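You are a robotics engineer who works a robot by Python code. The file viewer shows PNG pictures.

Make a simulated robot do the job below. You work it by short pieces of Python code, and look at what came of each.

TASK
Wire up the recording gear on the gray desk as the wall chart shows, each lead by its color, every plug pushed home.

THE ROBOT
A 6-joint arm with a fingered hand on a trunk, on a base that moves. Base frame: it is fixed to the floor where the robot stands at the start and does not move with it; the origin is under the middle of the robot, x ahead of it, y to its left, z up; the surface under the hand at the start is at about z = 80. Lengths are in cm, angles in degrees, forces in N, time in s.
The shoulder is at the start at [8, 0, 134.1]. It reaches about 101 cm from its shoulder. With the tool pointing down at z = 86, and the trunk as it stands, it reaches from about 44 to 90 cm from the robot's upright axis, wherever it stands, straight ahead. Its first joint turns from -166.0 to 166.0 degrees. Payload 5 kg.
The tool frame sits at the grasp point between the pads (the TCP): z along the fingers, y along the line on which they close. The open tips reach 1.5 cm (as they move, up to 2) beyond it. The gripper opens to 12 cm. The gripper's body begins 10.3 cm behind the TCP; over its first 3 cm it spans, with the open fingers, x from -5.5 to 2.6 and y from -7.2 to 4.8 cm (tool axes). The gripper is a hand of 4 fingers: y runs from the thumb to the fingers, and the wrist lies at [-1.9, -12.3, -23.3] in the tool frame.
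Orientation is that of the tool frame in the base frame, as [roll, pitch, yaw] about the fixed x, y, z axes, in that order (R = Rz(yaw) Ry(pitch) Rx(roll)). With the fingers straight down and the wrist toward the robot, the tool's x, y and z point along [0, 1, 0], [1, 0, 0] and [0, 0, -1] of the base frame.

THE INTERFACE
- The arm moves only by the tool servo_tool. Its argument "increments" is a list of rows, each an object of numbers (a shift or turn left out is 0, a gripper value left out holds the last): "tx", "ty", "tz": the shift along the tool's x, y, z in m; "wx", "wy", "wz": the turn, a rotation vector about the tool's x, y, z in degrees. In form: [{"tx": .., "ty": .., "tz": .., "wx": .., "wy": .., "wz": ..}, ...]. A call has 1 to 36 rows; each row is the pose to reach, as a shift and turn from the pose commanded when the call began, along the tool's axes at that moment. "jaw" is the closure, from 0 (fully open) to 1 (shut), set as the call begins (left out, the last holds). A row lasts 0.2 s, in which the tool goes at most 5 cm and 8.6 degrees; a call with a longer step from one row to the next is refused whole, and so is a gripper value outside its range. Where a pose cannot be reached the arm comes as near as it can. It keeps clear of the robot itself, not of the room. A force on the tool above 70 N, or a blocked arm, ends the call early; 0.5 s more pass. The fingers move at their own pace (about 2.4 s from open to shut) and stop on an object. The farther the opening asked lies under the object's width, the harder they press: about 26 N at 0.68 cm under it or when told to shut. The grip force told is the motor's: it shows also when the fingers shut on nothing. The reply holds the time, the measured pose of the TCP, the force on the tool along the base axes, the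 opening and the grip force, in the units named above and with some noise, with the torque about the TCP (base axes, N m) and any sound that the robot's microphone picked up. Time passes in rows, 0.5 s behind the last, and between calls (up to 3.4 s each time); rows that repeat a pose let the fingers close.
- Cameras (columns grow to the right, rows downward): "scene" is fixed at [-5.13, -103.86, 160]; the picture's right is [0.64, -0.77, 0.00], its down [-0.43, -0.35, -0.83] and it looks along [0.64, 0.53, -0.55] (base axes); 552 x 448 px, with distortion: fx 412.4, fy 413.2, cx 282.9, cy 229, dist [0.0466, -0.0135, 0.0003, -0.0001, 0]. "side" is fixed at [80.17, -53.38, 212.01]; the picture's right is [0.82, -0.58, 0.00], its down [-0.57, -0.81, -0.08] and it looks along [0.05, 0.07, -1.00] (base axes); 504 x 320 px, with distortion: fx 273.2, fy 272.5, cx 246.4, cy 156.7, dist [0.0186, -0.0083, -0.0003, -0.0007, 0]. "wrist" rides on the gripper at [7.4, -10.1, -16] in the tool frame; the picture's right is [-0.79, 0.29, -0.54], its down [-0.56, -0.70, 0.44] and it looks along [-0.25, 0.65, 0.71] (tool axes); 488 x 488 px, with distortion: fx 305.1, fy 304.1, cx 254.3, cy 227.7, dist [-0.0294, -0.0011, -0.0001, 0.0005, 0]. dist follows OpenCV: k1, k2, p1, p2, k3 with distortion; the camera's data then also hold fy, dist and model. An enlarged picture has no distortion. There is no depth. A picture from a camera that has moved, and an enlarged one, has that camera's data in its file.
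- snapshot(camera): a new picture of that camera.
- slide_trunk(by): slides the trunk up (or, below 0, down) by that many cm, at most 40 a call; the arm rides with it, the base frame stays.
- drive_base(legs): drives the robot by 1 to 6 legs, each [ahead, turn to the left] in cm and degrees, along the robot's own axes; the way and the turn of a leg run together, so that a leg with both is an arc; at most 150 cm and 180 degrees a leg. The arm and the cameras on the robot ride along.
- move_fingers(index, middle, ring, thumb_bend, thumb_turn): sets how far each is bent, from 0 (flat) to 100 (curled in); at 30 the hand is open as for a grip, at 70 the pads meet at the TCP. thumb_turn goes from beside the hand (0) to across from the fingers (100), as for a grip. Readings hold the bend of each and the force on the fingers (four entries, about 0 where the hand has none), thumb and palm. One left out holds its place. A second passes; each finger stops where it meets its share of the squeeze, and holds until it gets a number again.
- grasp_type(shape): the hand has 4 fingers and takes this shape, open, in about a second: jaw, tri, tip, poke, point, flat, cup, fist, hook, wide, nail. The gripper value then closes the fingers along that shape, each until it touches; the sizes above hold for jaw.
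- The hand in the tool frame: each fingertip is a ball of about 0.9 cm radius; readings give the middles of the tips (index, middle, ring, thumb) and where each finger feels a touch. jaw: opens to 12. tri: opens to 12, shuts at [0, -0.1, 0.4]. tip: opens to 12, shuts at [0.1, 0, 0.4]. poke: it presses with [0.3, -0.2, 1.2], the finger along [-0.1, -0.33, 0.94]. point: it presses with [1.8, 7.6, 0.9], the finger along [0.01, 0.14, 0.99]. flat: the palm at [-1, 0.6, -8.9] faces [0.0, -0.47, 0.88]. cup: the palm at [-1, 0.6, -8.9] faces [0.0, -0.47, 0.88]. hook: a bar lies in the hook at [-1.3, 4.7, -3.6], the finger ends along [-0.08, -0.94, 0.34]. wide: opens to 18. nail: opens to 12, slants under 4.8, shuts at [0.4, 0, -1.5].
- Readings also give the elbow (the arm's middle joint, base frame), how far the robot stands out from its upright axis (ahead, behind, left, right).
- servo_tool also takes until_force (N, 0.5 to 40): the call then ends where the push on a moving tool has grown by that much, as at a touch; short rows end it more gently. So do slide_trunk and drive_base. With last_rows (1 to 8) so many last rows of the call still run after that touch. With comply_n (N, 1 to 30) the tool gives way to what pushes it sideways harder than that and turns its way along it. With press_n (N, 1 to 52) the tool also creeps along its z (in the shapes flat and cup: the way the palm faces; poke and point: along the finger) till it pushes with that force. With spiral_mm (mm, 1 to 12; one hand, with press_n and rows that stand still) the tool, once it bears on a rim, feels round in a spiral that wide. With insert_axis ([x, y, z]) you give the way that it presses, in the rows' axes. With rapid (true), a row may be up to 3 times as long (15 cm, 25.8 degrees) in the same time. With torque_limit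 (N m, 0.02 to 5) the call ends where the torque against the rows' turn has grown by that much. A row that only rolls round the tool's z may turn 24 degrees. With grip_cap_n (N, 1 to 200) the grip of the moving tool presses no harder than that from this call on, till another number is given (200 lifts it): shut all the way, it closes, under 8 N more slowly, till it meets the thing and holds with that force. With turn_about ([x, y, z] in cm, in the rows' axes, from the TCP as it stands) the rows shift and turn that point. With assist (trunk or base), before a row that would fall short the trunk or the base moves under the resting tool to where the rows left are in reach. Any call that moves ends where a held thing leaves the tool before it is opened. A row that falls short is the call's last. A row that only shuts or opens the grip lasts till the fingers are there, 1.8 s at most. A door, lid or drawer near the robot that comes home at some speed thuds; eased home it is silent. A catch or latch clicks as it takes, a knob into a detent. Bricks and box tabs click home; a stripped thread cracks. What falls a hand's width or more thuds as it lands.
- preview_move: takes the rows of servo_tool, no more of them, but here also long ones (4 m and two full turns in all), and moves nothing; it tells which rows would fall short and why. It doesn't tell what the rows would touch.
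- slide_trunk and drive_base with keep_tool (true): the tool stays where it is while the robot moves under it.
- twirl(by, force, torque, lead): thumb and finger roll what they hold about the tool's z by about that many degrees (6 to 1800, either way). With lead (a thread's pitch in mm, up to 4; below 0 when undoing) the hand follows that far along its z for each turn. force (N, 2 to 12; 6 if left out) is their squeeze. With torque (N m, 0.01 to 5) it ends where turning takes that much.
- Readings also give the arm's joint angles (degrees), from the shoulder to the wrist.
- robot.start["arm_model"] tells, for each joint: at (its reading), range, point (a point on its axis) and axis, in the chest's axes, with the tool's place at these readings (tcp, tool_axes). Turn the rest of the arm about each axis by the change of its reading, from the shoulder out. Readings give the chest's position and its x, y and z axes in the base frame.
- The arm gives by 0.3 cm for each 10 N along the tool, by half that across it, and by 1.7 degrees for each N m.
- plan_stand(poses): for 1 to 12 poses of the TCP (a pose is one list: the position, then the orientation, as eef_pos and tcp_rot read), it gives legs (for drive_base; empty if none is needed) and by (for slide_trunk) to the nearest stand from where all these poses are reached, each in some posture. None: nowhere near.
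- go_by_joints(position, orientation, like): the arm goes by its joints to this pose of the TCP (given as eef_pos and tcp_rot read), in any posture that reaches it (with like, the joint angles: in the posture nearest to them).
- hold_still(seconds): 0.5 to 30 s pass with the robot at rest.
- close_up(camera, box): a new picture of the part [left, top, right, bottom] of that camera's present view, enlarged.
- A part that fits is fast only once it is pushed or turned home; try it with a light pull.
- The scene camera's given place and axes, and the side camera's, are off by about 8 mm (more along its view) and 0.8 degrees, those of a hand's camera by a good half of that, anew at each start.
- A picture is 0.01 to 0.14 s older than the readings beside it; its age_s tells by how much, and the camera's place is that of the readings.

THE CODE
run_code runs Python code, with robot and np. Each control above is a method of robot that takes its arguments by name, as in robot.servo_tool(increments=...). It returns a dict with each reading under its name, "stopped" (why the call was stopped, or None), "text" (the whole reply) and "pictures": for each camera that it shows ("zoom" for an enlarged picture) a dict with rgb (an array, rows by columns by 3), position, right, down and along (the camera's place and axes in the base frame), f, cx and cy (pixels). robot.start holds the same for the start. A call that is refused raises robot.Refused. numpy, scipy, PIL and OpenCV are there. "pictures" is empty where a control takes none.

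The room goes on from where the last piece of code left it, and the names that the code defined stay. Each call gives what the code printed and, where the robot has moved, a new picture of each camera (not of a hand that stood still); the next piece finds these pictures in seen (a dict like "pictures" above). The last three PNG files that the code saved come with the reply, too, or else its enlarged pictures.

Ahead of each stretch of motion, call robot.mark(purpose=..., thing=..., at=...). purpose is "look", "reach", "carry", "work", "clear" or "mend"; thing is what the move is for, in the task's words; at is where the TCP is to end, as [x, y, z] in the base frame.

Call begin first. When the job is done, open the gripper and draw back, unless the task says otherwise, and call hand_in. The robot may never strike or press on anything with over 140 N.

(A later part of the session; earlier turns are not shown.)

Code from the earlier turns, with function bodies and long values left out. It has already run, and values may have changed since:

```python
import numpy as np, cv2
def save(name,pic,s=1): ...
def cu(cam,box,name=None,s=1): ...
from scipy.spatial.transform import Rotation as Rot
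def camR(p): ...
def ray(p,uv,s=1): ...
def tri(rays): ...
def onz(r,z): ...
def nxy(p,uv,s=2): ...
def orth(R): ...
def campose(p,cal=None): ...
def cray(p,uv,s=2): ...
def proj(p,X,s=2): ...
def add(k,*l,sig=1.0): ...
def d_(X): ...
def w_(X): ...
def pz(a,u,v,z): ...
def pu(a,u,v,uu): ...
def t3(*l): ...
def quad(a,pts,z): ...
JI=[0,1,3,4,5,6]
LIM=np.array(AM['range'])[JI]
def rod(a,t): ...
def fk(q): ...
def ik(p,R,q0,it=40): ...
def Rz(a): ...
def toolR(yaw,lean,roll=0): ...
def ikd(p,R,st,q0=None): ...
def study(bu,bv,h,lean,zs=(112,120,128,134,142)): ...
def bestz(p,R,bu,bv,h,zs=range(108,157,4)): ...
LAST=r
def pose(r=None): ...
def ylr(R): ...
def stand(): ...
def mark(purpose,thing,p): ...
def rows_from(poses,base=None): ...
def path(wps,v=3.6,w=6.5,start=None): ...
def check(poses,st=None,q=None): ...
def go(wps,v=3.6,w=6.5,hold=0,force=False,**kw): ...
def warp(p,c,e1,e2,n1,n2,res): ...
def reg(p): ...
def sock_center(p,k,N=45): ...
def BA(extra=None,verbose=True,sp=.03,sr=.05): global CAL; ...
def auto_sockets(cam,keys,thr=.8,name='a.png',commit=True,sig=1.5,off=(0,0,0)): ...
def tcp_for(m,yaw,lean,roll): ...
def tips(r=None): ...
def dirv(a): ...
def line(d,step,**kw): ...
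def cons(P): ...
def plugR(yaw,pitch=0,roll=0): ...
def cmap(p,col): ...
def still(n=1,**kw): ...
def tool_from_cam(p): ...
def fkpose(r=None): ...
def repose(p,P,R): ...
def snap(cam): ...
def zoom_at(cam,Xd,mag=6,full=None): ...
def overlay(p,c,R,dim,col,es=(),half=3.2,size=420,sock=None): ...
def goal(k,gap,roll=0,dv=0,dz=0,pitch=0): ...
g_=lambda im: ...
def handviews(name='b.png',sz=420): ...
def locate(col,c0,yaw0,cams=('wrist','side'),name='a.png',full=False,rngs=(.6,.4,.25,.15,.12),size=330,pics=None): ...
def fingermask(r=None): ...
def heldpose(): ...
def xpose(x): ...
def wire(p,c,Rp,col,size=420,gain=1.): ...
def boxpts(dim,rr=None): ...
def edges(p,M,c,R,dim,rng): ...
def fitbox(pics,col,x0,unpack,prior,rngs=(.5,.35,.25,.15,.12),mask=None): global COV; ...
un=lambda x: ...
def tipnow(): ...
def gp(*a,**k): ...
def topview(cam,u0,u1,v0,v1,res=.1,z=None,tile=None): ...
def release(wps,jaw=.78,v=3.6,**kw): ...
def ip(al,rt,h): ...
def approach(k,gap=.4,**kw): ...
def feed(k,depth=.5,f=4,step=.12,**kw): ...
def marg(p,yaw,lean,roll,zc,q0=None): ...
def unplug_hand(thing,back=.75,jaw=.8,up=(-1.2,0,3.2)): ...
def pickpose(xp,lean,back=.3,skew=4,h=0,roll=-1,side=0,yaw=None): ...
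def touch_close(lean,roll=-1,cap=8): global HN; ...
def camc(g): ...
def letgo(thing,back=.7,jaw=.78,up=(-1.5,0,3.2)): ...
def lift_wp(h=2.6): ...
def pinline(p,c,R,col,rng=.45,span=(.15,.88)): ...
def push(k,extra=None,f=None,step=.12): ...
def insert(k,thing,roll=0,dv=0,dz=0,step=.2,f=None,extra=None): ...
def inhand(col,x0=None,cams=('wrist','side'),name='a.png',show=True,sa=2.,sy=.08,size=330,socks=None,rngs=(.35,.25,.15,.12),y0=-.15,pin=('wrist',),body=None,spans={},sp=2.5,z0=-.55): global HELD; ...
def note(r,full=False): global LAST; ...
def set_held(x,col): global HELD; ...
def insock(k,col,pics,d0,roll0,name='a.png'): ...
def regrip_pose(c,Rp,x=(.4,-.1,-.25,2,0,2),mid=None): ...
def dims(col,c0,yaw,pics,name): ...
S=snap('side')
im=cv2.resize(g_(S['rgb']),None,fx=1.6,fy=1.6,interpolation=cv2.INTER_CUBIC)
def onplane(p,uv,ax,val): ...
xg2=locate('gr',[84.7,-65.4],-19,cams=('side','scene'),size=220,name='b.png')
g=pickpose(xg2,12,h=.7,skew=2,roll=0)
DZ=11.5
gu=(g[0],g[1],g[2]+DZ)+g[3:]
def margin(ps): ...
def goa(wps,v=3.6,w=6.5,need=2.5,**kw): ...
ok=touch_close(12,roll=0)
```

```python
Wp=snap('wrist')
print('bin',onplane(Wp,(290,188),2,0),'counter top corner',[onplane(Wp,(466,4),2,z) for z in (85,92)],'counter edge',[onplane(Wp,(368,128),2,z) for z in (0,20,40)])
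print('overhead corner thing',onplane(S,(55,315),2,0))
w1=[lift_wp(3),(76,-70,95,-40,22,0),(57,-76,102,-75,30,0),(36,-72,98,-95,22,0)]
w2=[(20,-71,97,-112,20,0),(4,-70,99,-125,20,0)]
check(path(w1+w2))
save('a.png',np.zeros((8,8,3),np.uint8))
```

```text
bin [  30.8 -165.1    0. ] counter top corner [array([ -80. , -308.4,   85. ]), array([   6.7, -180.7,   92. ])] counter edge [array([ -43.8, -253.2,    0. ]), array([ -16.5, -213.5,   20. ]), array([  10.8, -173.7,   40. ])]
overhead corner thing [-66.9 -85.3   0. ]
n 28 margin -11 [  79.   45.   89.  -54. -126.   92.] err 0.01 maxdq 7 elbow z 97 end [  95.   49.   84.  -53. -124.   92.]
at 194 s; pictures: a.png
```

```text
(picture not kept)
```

```python
for yw,ln,z in [(0,0,0),(15,0,-4),(15,10,-4),(25,10,-4),(10,20,-4),(0,30,-4)]:
    w1=[lift_wp(3),(76,-70,94,-38,22,0),(57,-77,100,-65+yw,30+ln/2,0),(36,-74,98+z,-90+yw,22+ln,0)]
    w2=[(20,-73,97+z,-108+yw,20+ln,0),(5,-72,99+z,-122+yw,20+ln,0)]
    print(yw,ln,z,round(margin(path(w1+w2))))
yw,ln,z=15,10,-4
w1=[lift_wp(3),(76,-70,94,-38,22,0),(57,-77,100,-65+yw,30+ln/2,0),(36,-74,98+z,-90+yw,22+ln,0)]
mark('carry','green lead, draw it out of the tangle',w1[-1][:3])
r=go(w1,v=3,w=6,grip_cap_n=200); print(r['fingertips'])
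save('a.png',topview('scene',46,94,-74,-30,.07))
```

```text
0 0 0 -8
15 0 -4 1
15 10 -4 7
25 10 -4 11
10 20 -4 13
0 30 -4 15
n 23 margin 11 [  69.   34.  102.  -42. -104.   86.] err 0.01 maxdq 5 elbow z 91 end [  69.   34.  102.  -42. -104.   86.]
t199 p[ 35.95 -73.95  94.  ] ylr[-75.3  31.9   0.2] F[ 0.2  0.3 -0.4] w1.1 g12 | touch: [[0.18, 0.75, 0.4], -, -, [0.09, -0.77, 0.4]]
[[0.16, 1.29, 0.5], [-1.15, -0.32, -7.04], [-3.26, -0.49, -7.76], [0.1, -1.55, 0.28]]
at 199 s; pictures: scene, wrist, side, a.png
```

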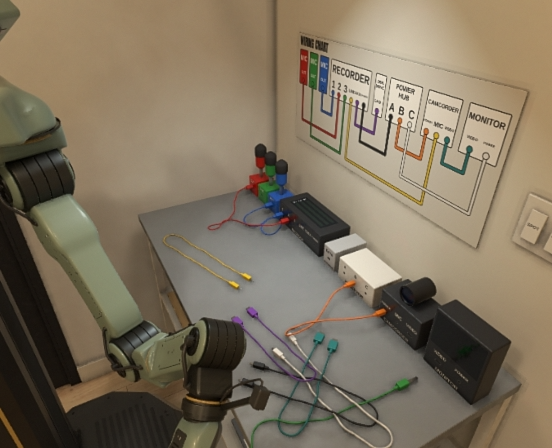

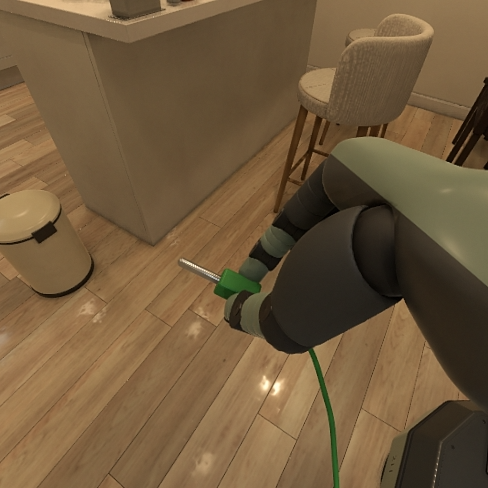

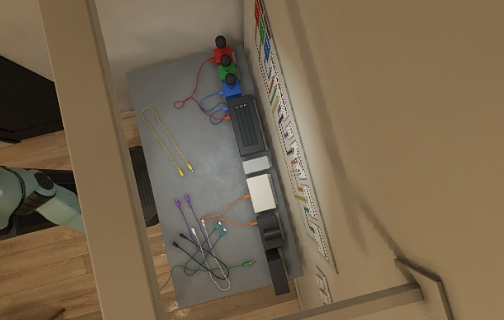

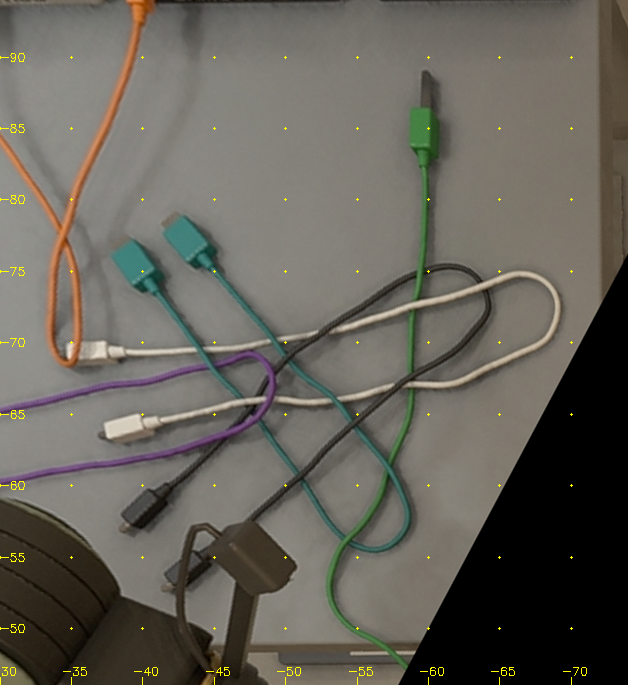

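```python
Wp=snap('wrist'); print('stool',onplane(Wp,(275,211),2,0),onplane(Wp,(430,40),2,95),'chair',onplane(Wp,(450,165),2,0))
w2=[(20,-73.5,93,-93,30,0),(3,-72,93,-112,32,0)]
mark('carry','green lead, draw it out of the tangle',w2[-1][:3])
r=go(w2,v=1.0,w=4,until_force=3.5); print(r['fingertips'])
save('a.png',topview('scene',46,88,-74,-30,.08))
```

```text
stool [ -59.7 -115.5    0. ] [-28.4 -74.2  95. ] chair [-162.3  -42.2    0. ]
n 36 margin 8 [  85.   34.  100.  -45. -107.   89.] err 0.01 maxdq 1 elbow z 91 end [  96.   36.   95.  -46. -105.   94.]
t212 p[  2.9  -72.26  92.94] ylr[-111.9   32.3   -0.1] F[ 0.1 -0.2  0.1] w1.1 g11 | touch: [[0.17, 0.65, 0.56], -, -, [0.1, -0.77, 0.42]]
[[0.16, 1.29, 0.5], [-1.15, -0.32, -7.04], [-3.26, -0.49, -7.76], [0.04, -1.65, 0.36]]
at 213 s; pictures: scene, wrist, side, a.png
```

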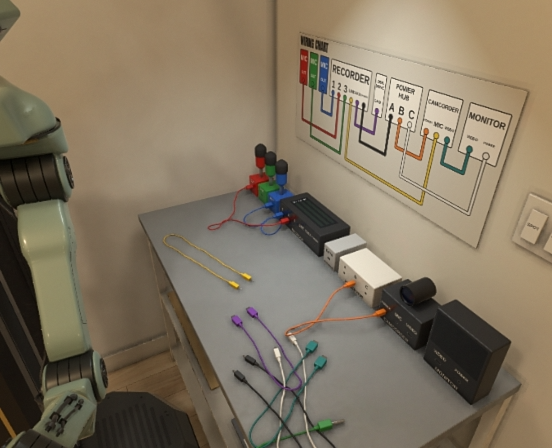

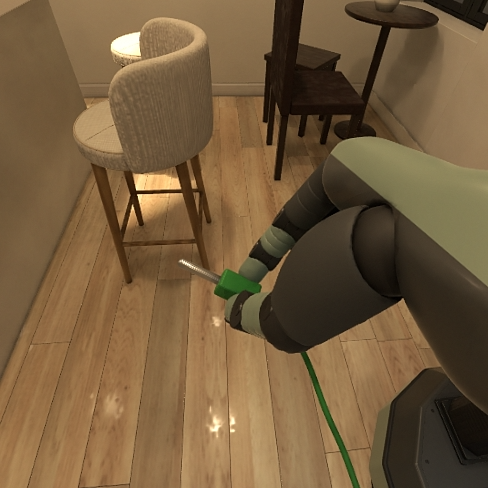

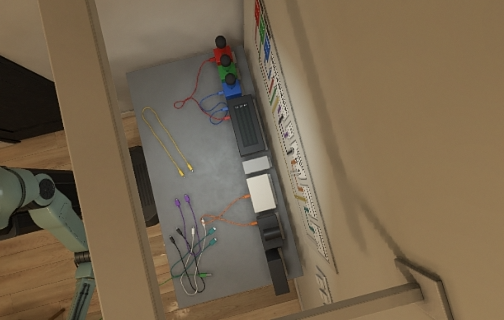

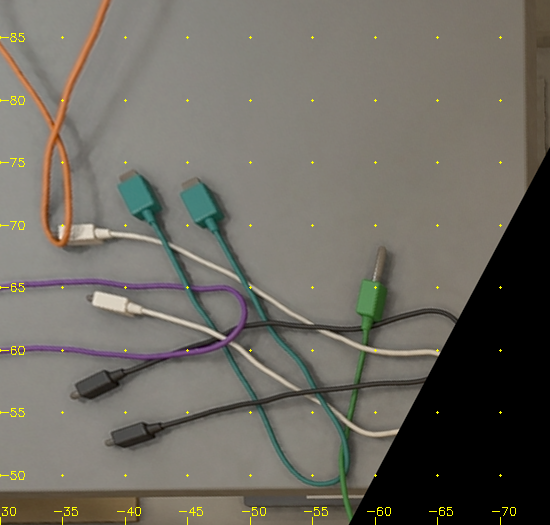

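```python
w3=[(10,-69,106,-100,42,0),(24,-65,120,-75,58,0),(42,-61,128,-50,70,0),(57,-59,131,-30,76,0)]
w4=[(59,-58,152,-25,80,0)]
print(margin(path(w3+w4)))
mark('carry','green lead, lift it out of the tangle',w3[-1][:3])
r=go(w3,v=3,w=6); print(r['fingertips'])
save('a.png',np.hstack([g_(zoom_at('scene',[59,-55,84],4)['rgb']),g_(cv2.resize(zoom_at('side',[59,-55,81],4)['rgb'],(706,448)))[:,100:600]]))
```

```text
-4.427445147533106
n 26 margin -4 [  73.   49.  143.  -30. -119.   69.] err 0.01 maxdq 5 elbow z 92 end [  58.   51.  136.  -11. -109.   80.]
Traceback (most recent call last):
  File "code91", line 6, in <module>
    r=go(w3,v=3,w=6); print(r['fingertips'])
  File "code14", line 46, in go
    if not check(ps) and not force: raise Exception('infeasible')
                                    ^^^^^^^^^^^^^^^^^^^^^^^^^^^^^
Exception: infeasible
at 213 s; pictures: none, as the robot has not moved
```

```python
best=None
for a in (0,15,30):
  for b in (0,10):
    for dv in (0,-5):
        w3=[(10,-71+dv*.5,104,-100+a*.6,42+b,0),(24,-68+dv,118.5,-75+a,58+b,0),(42,-64+dv,127,-50+a,70+b,0),(57,-60+dv*.4,130.5,-30+a*.5,76+b,0)]
        w4=[(59,-58.5,152,-25+a*.5,80+b,0)]
        m=margin(path(w3+w4))
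        if best is None or m>best[0]+1.5: best=(m,w3,w4,(a,b,dv))
print(best[0],best[3]); w3,w4=best[1:3]
mark('carry','green lead, lift it out of the tangle',w3[-1][:3])
r=go(w3,v=3,w=6); print(r['fingertips'])
save('a.png',np.hstack([g_(zoom_at('scene',[59,-55,84],4)['rgb']),g_(cv2.resize(zoom_at('side',[59,-55,81],4)['rgb'],(706,448)))[:,100:600]]))
```

```text
10.864246396194346 (30, 10, 0)
n 28 margin 11 [  96.   35.   96.  -46. -104.   94.] err 0.01 maxdq 6 elbow z 89 end [ 70.  44. 135.  17. -92.  87.]
t219 p[ 57.16 -60.01 130.77] ylr[-15.   85.8   0.1] F[ 0.1  0.3 -0.5] w0.9 g11 | touch: [[0.29, 0.68, 0.43], -, -, [0.25, -0.78, 0.42]]
[[0.16, 1.29, 0.5], [-1.15, -0.32, -7.04], [-3.26, -0.49, -7.76], [0.16, -1.56, 0.39]]
Traceback (most recent call last):
  File "code92", line 13, in <module>
    save('a.png',np.hstack([g_(zoom_at('scene',[59,-55,84],4)['rgb']),g_(cv2.resize(zoom_at('side',[59,-55,81],4)['rgb'],(706,448)))[:,100:600]]))
                 ~~~~~~~~~^^^^^^^^^^^^^^^^^^^^^^^^^^^^^^^^^^^^^^^^^^^^^^^^^^^^^^^^^^^^^^^^^^^^^^^^^^^^^^^^^^^^^^^^^^^^^^^^^^^^^^^^^^^^^^^^^^^^^^^
ValueError: all the input array dimensions except for the concatenation axis must match exactly, but along dimension 0, the array at index 0 has size 449 and the array at index 1 has size 448
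at 219 s; pictures: scene, wrist, side, 562_zoom.png, 564_zoom.png
```

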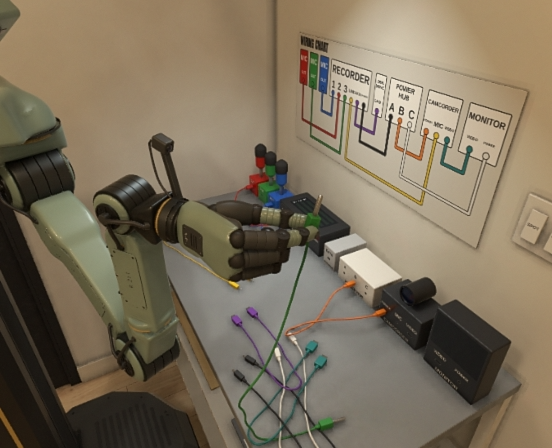

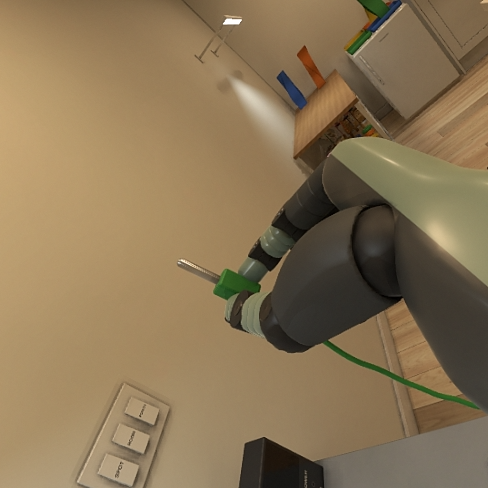

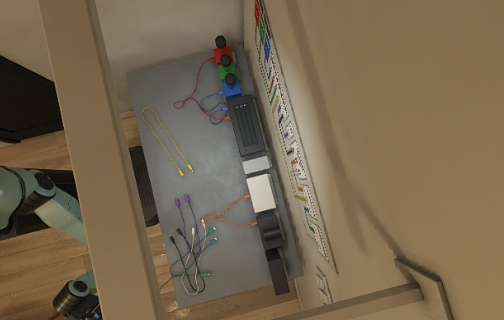

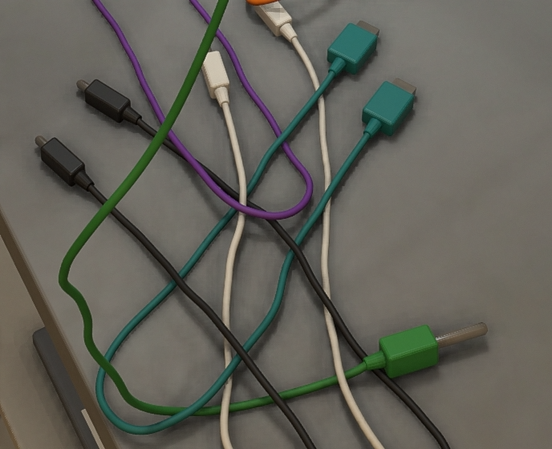

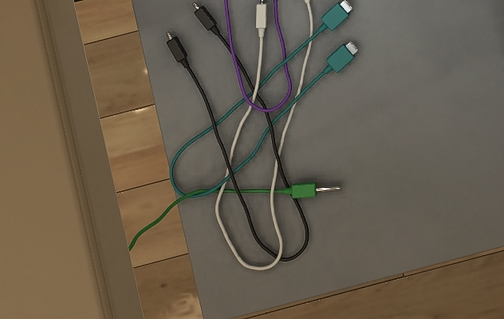

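```python
def two(Xd,name='a.png',m1=4,m2=4):
    a=g_(zoom_at('scene',Xd,m1)['rgb'])[:448]; b=g_(cv2.resize(zoom_at('side',[Xd[0],Xd[1],81],m2)['rgb'],(706,448)))[:,120:580]
    save(name,np.hstack([a,b]))
mark('carry','green lead, lift it out of the tangle',(66,-60,143))
r=go([(66,-60,143,-12,88,0)],v=.7,w=3,until_force=3.5)
two([59,-55,86])
```

```text
n 24 margin 13 [ 69.  45. 134.  17. -92.  87.] err 0.01 maxdq 1 elbow z 97 end [ 59.  63. 120.  10. -94.  89.]
t226 p[ 65.9  -59.96 142.84] ylr[-12.   88.2  -0.1] F[0.7 0.6 0.1] w0.9 g11 | touch: [[0.13, 0.67, 0.51], -, -, [0.17, -0.82, 0.35]]
at 226 s; pictures: scene, wrist, side, a.png
```

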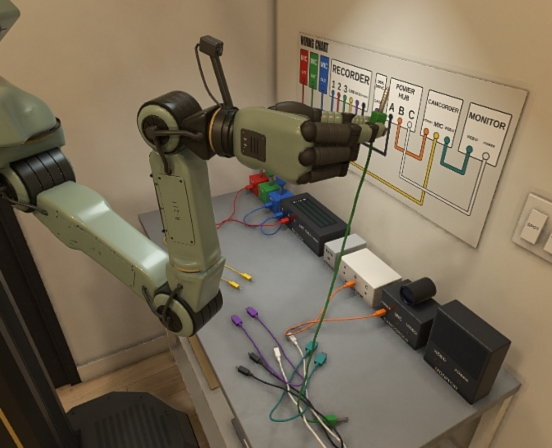

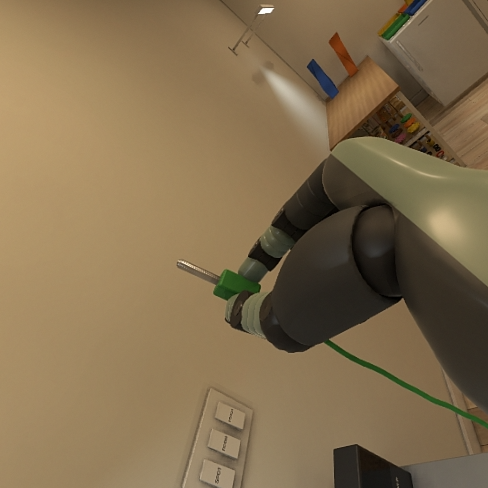

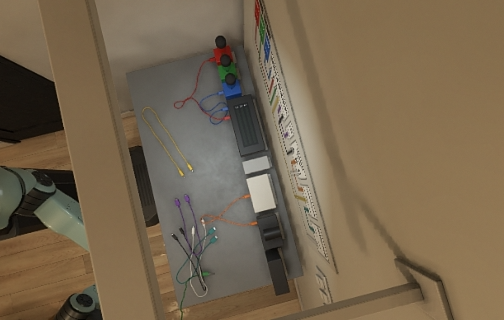

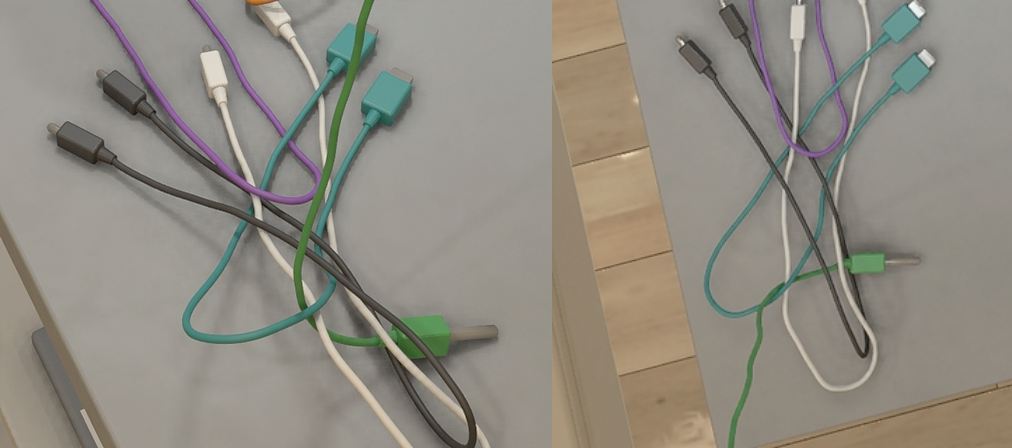

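```python
mark('carry','green lead, lift it out of the tangle',(62,-61,158))
r=go([(62,-61,158,-12,88,0)],v=.6,w=3,until_force=3.5)
two([59,-55,86])
```

```text
n 29 margin 14 [  65.   84.  105.   16. -101.   91.] err 0.00 maxdq 1 elbow z 108 end [  65.   84.  105.   16. -101.   91.]
t233 p[ 61.88 -60.98 157.99] ylr[-12.   88.2  -0.1] F[ 0.3 -0.6 -0.9] w0.9 g26 | touch: [[0.29, 0.69, 0.44], -, -, [0.08, -0.79, 0.37]]
at 234 s; pictures: scene, wrist, side, a.png
```

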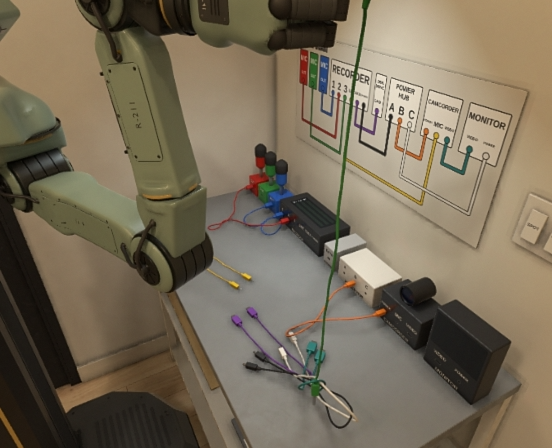

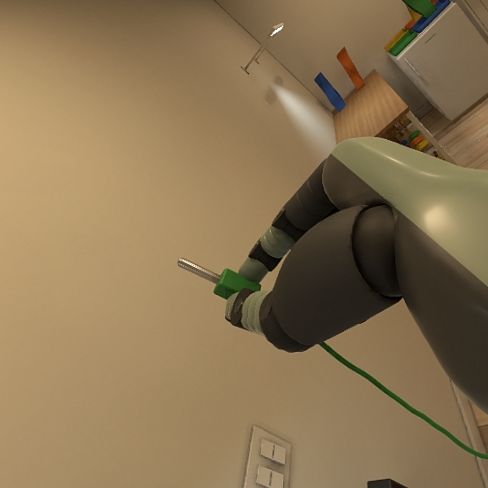

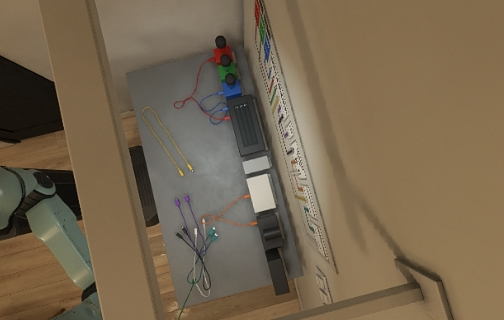

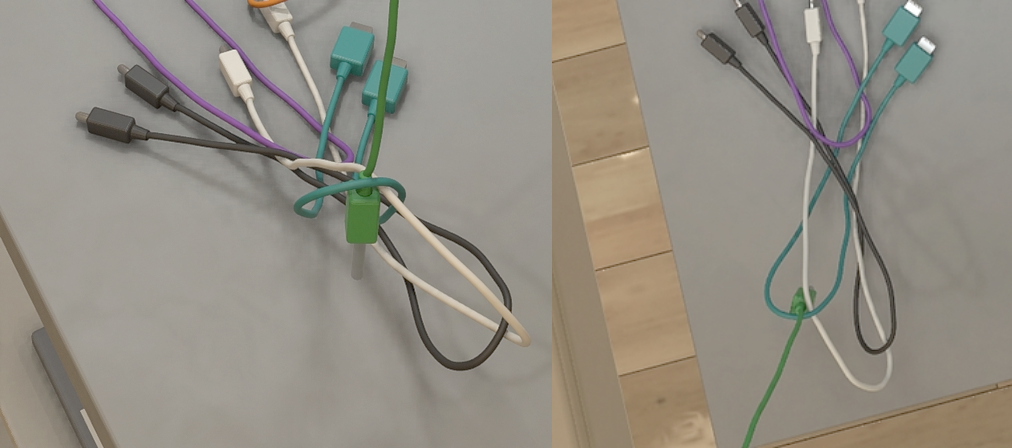

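```python
mark('carry','green lead, lift it out of the tangle',(55,-43,158))
r=go([(55,-43,158,-2,88,0)],v=1.3,w=3)
two([59,-50,86])
```

```text
n 17 margin -8 [  72.   91.  127.   40. -123.  112.] err 0.00 maxdq 2 elbow z 123 end [  72.   91.  127.   40. -123.  112.]
Traceback (most recent call last):
  File "code95", line 3, in <module>
    r=go([(55,-43,158,-2,88,0)],v=1.3,w=3)
  File "code14", line 46, in go
    if not check(ps) and not force: raise Exception('infeasible')
                                    ^^^^^^^^^^^^^^^^^^^^^^^^^^^^^
Exception: infeasible
at 234 s; pictures: none, as the robot has not moved
```

```python
def ylr(R):
    M=R@np.diag([1,-1,-1.]); a=Rot.from_matrix(M).as_euler('ZXY',degrees=True); return np.array([a[0],-a[2],a[1]])
res=[]
for yw in (-40,-15,10,35):
    for ln in (88,100,112):
        W=[(57,-43,157,yw,ln,0)]; res.append((round(margin(path(W,1.3,3))),yw,ln))
print(sorted(res)[::-1][:6])
m,yw,ln=sorted(res,key=lambda t:(-(min(t[0],6)),abs(t[1]+12)+abs(t[2]-88)))[0]
r=go([(57,-43,157,yw,ln,0)],v=1.3,w=3)
two([59,-50,86])
```

```text
[(15, 35, 112), (15, 35, 100), (13, 35, 88), (12, 10, 112), (11, 10, 100), (9, -40, 112)]
n 17 margin 11 [  71.   81.  121.   35. -104.  106.] err 0.00 maxdq 2 elbow z 120 end [  74.   80.  130.   47. -103.  118.]
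t238 p[ 57.   -42.97 157.17] ylr[ 9.8 99.9  0.2] F[ 0.9 -0.3 -0.3] w0.9 g11 | touch: [[0.24, 0.73, 0.49], -, -, [0.08, -0.72, 0.4]]
at 238 s; pictures: scene, wrist, side, a.png
```

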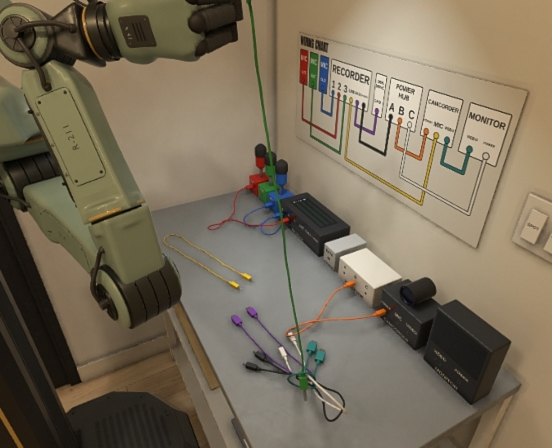

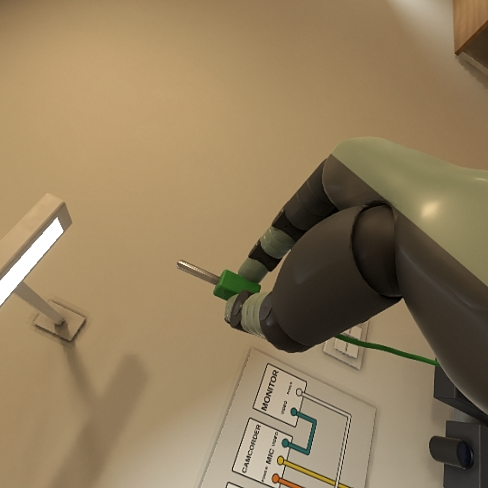

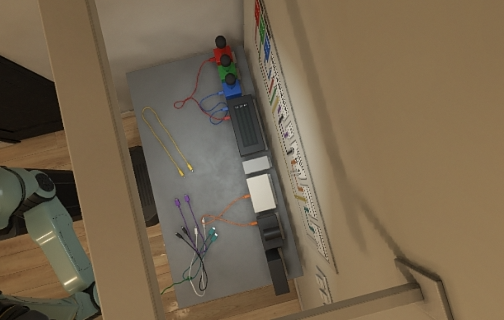

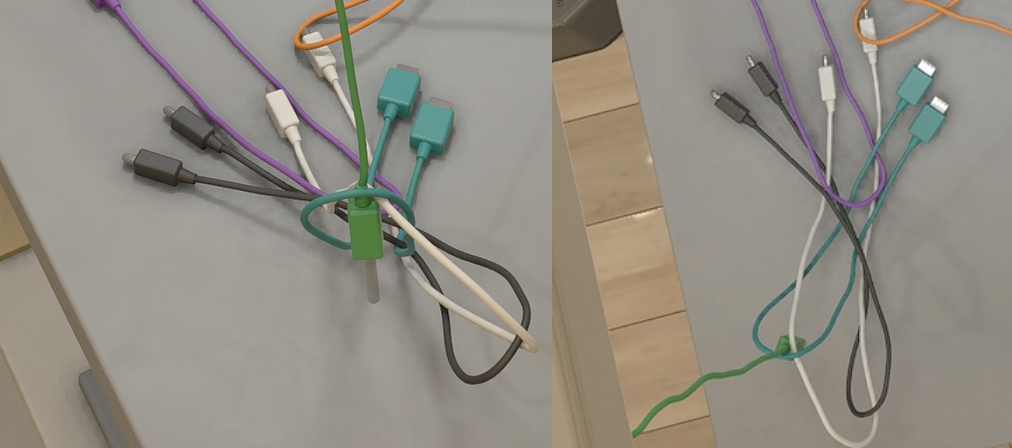

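```python
A=zoom_at('scene',[59,-50,86],4); B=zoom_at('side',[59,-50,81],4)
X,e=tri([cray(A,(364,205),1),cray(B,(255.6,246),1)]); print('shoulder',d_(X),e)
X,e=tri([cray(A,(535,348),1),cray(B,((865-552+120)/706*504,443/448*320),1)]); print('white bend',d_(X),e)
save('a.png',np.hstack([g_(zoom_at('scene',d_(tri([cray(A,(364,205),1),cray(B,(255.6,246),1)])[0]),6)['rgb'])[:448,76:476],topview('side',48,80,-72,-32,.0714)[:448]]))
```

```text
shoulder [ 60.71 -55.92  93.51] [0.0948854495751537, 0.09488544957512354]
white bend [ 64.26 -64.98  91.74] [0.0686991343808975, 0.06869913438091443]
at 238 s; pictures: a.png
```

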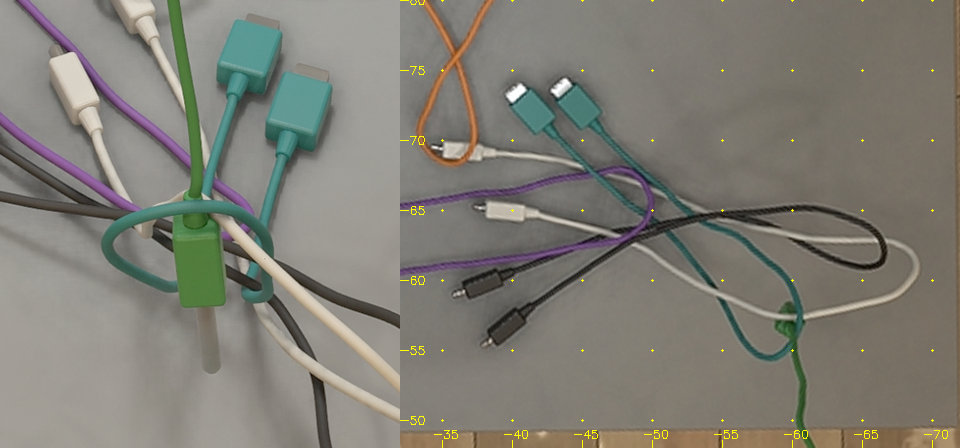

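```python
import inspect
im=topview('side',46,110,-75,48,res=.12); save('a.png',im)
save('b.png',g_(snap('scene')['rgb']),2)
two([63,-48,88],'c.png',3,3)
```

```text
at 238 s; pictures: a.png, b.png, c.png
```

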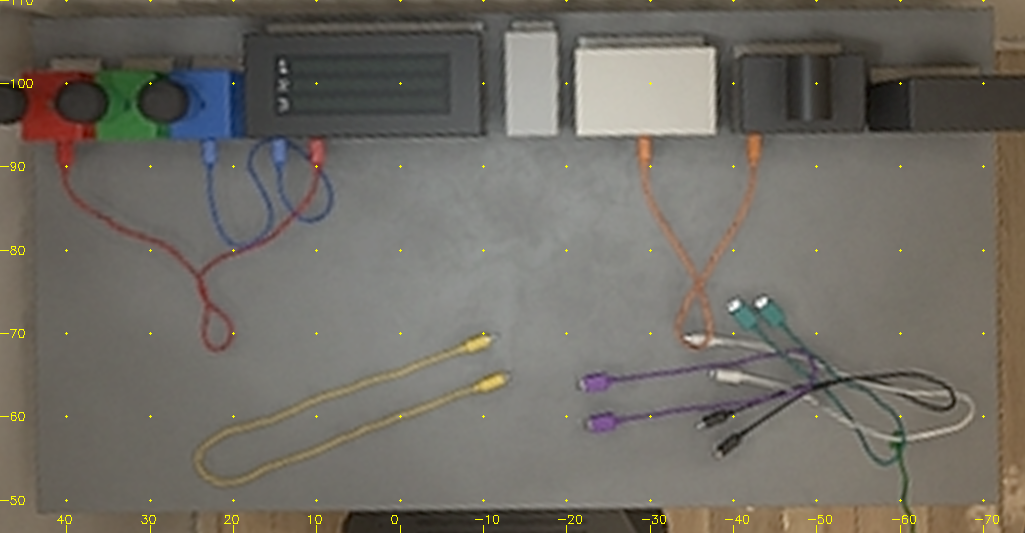

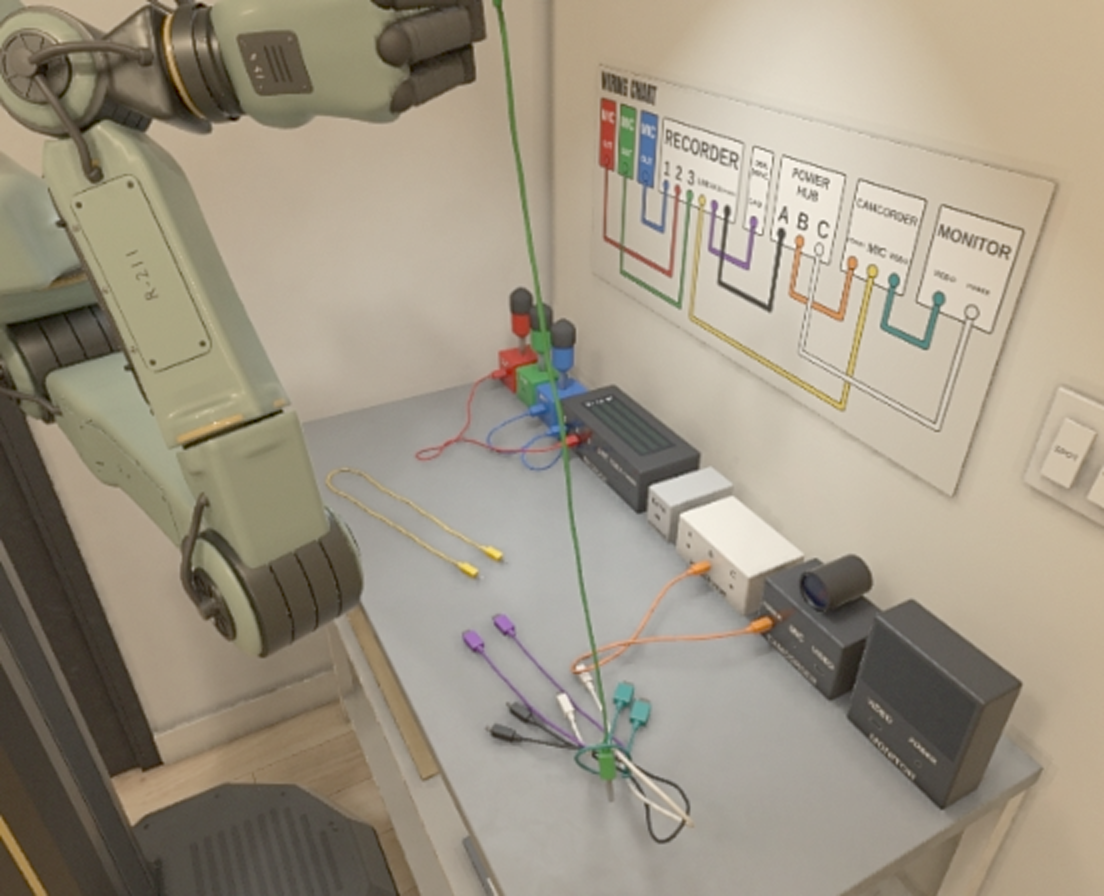

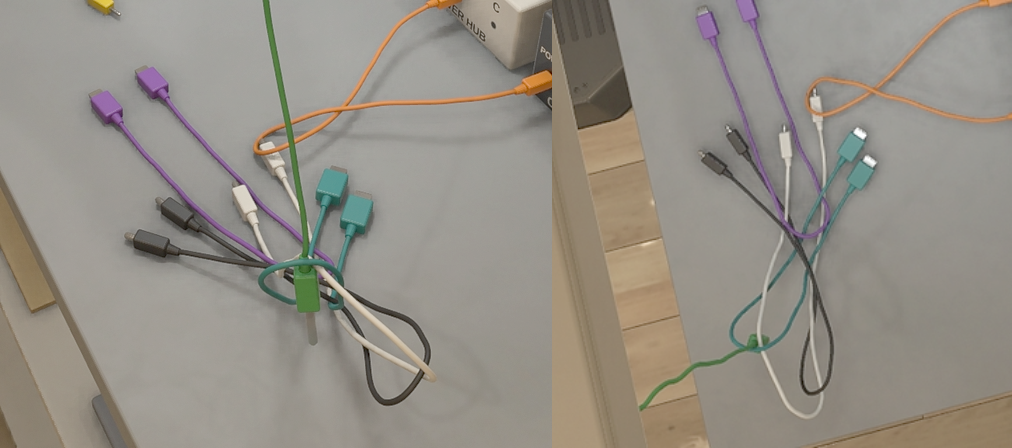

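```python
a=zoom_at('scene',[60.7,-55.9,92],6); b=zoom_at('side',[60.7,-55.9,93],6)
save('a.png',g_(a['rgb']),2); save('b.png',g_(b['rgb']),2)
w=snap('wrist'); save('c.png',g_(w['rgb']),1.5)
print(LAST['text'])
```

```text
time_s: 237.6
eef_pos: [37.9, -60.49, 157.17]
tcp_rot: [-1.0, -80.1, 169.9]
ft_force: [0.7, -0.6, -0.3]
wrist_torque: [0.0, 0.02, 0.01]
gripper_width: 0.86
gripper_force: 11.4
shape: tip
bend: [67.0, 100.0, 100.0, 66.0, 100.0]
finger forces: [10.9, 0.0, 0.1, 0.0, 11.0, 0.0]
fingertips: [[0.11, 1.26, 0.52], [-1.14, -0.17, -6.95], [-3.33, -0.38, -7.85], [0.05, -1.61, 0.27]]
touch: [[0.24, 0.73, 0.49], -, -, [0.08, -0.72, 0.4]]
joint angles: [74.2, 80.0, 0.0, 129.9, 47.2, -102.9, 118.0]
elbow: [16.79, -57.95, 119.86]
joints allow a turn about the tool's z of: [30.0, -260.0]
trunk travel left (down, up): [-51.0, 33.0]
robot x, y, heading: [12.37, -14.03, -20.4]
stands out: [41.6, 29.6, 33.8, 47.4]
chest position: [12.74, -14.22, 123.07]
chest axes: [[0.9368, -0.3499, -0.0002], [0.3499, 0.9368, 0.0003], [0.0001, -0.0003, 1.0]]
at 238 s; pictures: a.png, b.png, c.png
```

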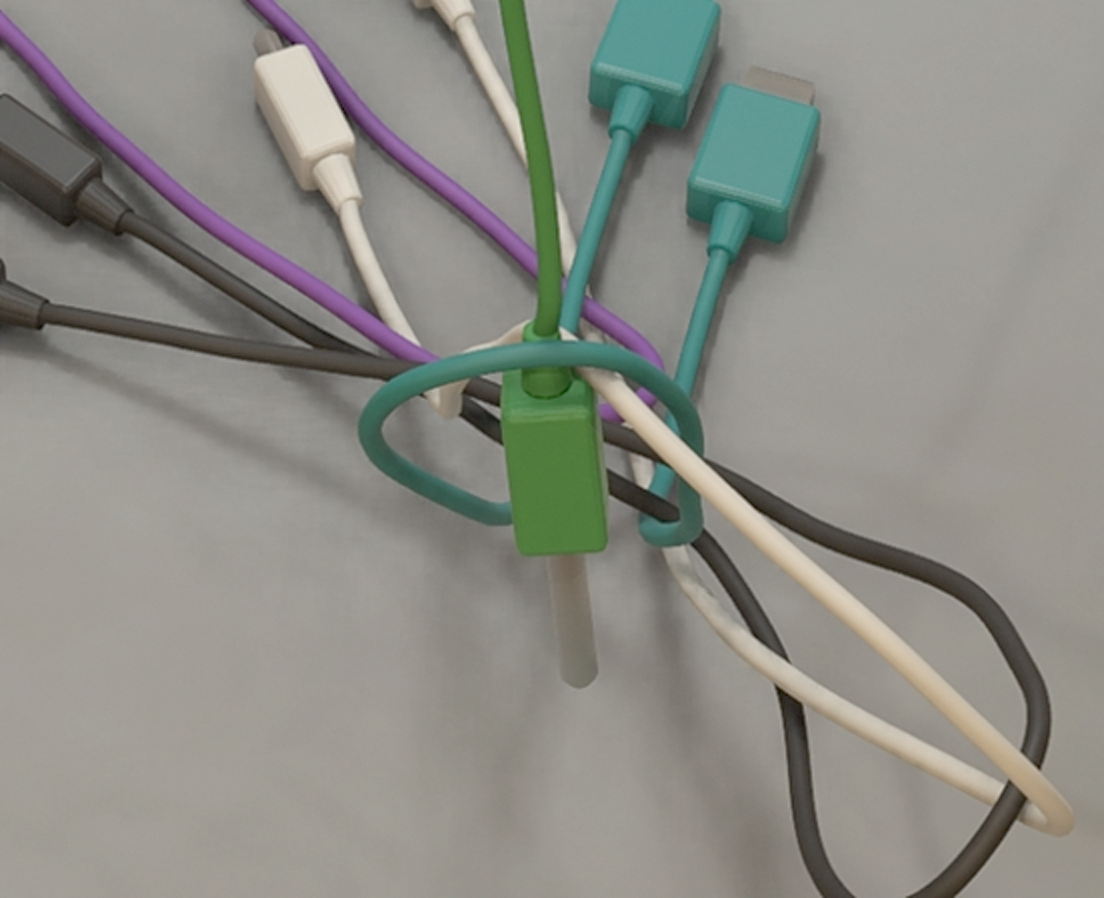

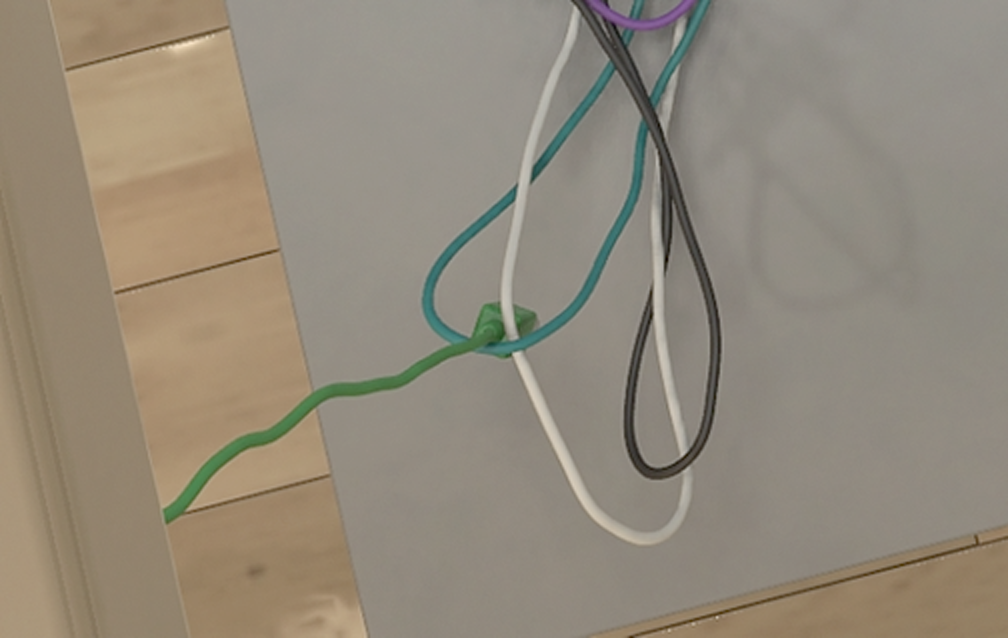

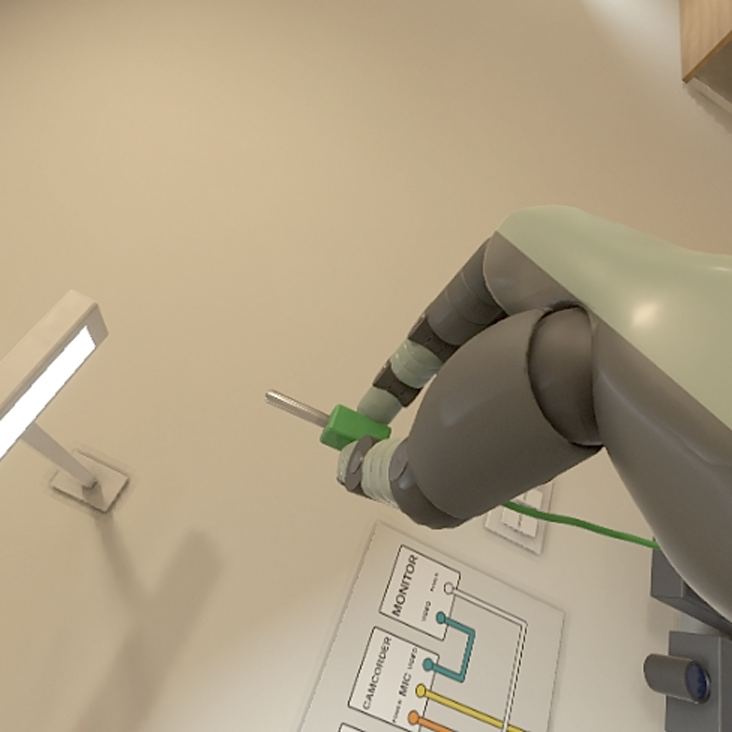

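```python
for e in [(10,100,0),(0,95,0),(-10,90,0),(0,90,0),(0,80,0)]:
    wps=[(62,-57,154.5)+tuple((np.array(e)+[9.8,99.9,.2])/2),(69,-65,146)+e,(75,-70,138.5)+e]
    print(e,end=' '); check(path(wps,3.0))
```

```text
(10, 100, 0) n 16 margin 13 [  74.   80.  129.   47. -102.  117.] err 0.01 maxdq 4 elbow z 106 end [ 65.  60.  87.  45. -57.  73.]
(0, 95, 0) n 16 margin 13 [  74.   80.  129.   47. -102.  117.] err 0.01 maxdq 4 elbow z 106 end [ 62.  60.  93.  28. -62.  81.]
(-10, 90, 0) n 16 margin 12 [  74.   80.  129.   47. -103.  117.] err 0.01 maxdq 5 elbow z 107 end [ 58.  61.  97.  11. -68.  86.]
(0, 90, 0) n 16 margin 13 [  74.   80.  129.   47. -102.  117.] err 0.01 maxdq 4 elbow z 107 end [ 62.  62.  92.  27. -67.  79.]
(0, 80, 0) n 16 margin 12 [  74.   80.  129.   47. -103.  117.] err 0.01 maxdq 4 elbow z 111 end [ 62.  67.  90.  24. -77.  75.]
at 238 s; pictures: none, as the robot has not moved
```

```python
mark('mend','green lead',(75,-70,138.5))
e=(4,95,0)
go([(62,-57,154.5,7,97.5,0),(69,-65,146)+e,(75,-70,138.5)+e],v=3.0,hold=2)
a=zoom_at('scene',[65,-60,83],5); b=zoom_at('side',[65,-60,82],6)
save('a.png',g_(a['rgb']),2); save('b.png',g_(b['rgb']),2)
```

```text
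n 18 margin 13 [  74.   80.  129.   47. -102.  117.] err 0.01 maxdq 4 elbow z 107 end [ 63.  61.  91.  34. -62.  77.]
t242 p[ 74.93 -70.   138.32] ylr[ 4.4 95.2 -0.1] F[0.3 0.2 0.2] w1.1 g12 | touch: [[0.35, 0.69, 0.51], -, -, [0.13, -0.85, 0.38]]
at 243 s; pictures: scene, wrist, side, a.png, b.png
```

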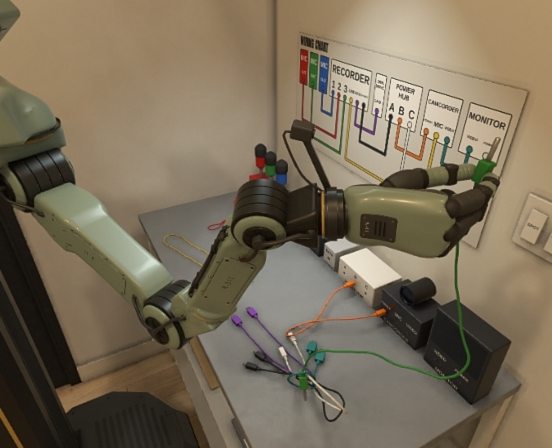

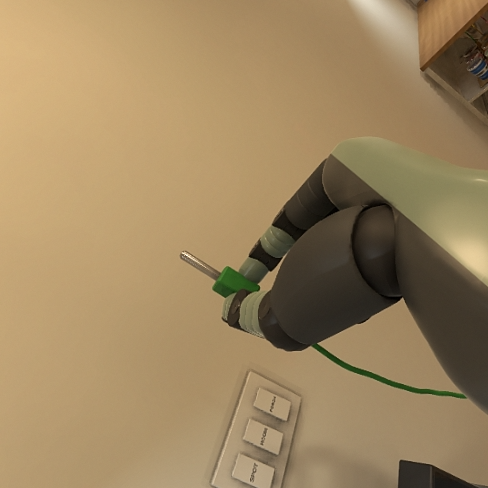

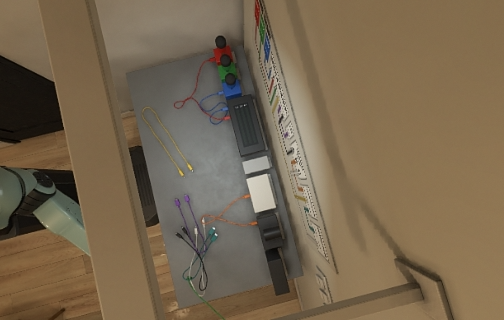

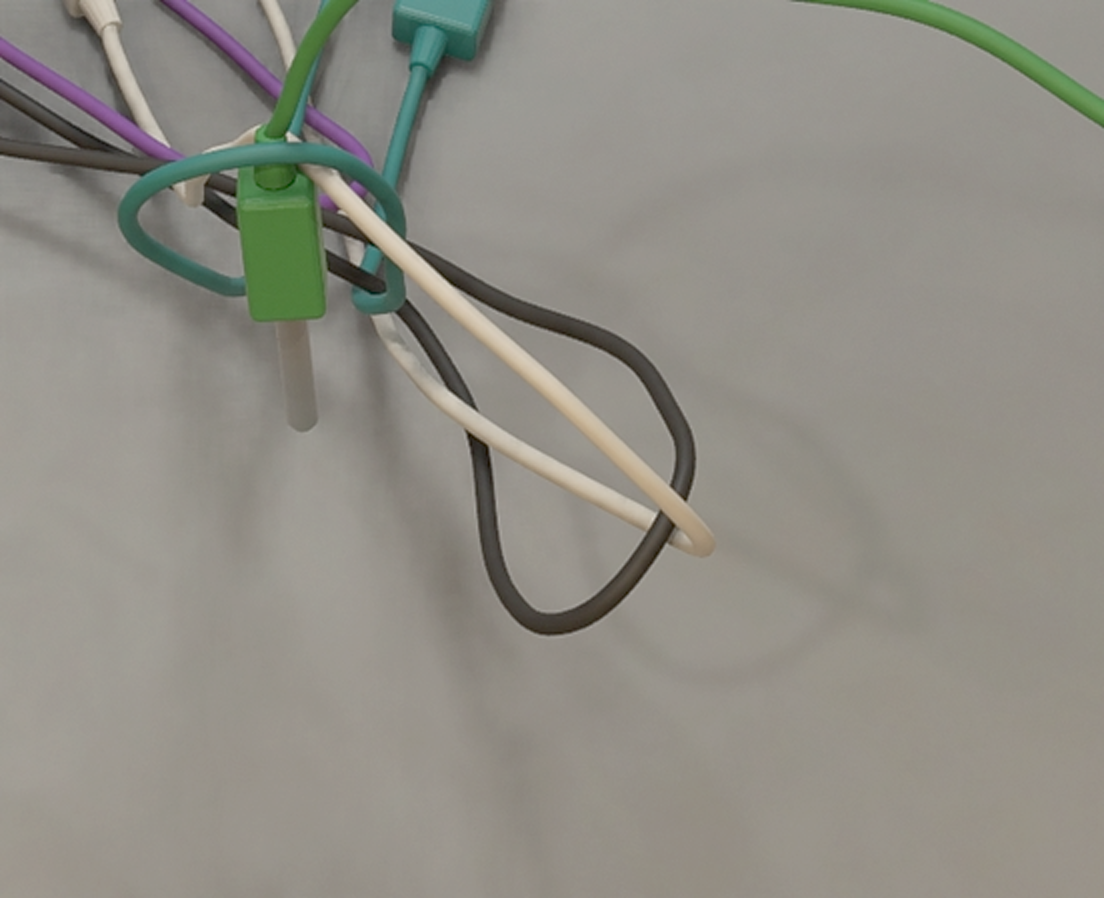

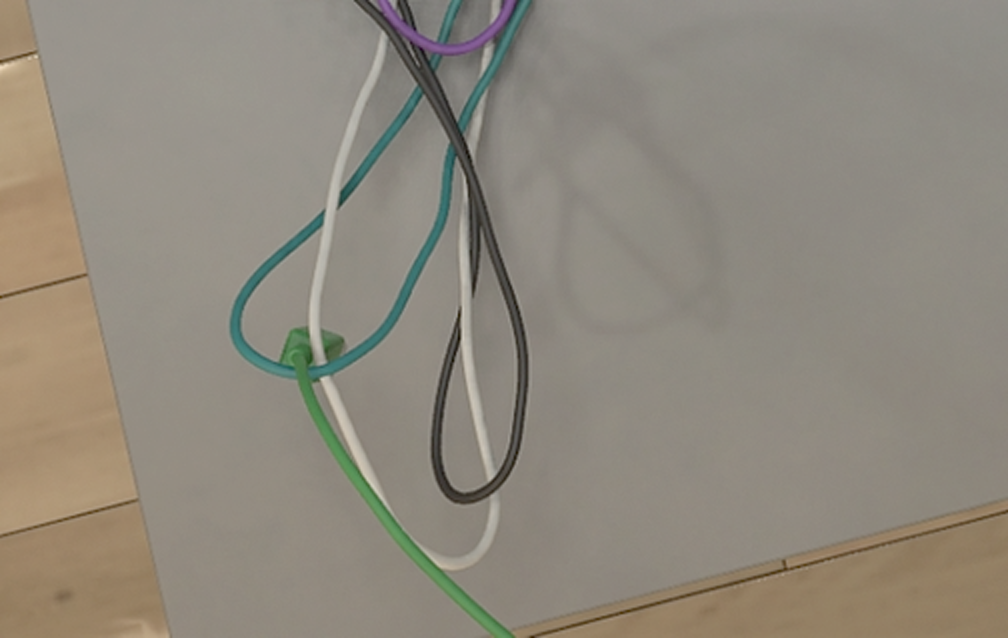

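```python
mark('mend','green lead',(76,-71,140))
e=(4,95,0)
go([(73,-68,152)+e,(72,-67,159.8)+e,(73,-68,152)+e,(76,-71,140)+e],v=3.4,hold=2)
a=zoom_at('scene',[65,-60,85],4); b=zoom_at('side',[65,-60,82],6)
save('a.png',g_(a['rgb']),2); save('b.png',g_(b['rgb']),2)
```

```text
n 17 margin 40 [ 64.  84.  81.  32. -74.  85.] err 0.01 maxdq 4 elbow z 107 end [ 63.  64.  87.  34. -60.  77.]
t246 p[ 76.21 -71.08 139.95] ylr[ 3.7 94.9  0.2] F[0.7 0.2 0.6] w0.9 g12 | touch: [[0.14, 0.73, 0.54], -, -, [0.12, -0.79, 0.4]]
at 248 s; pictures: scene, wrist, side, a.png, b.png
```

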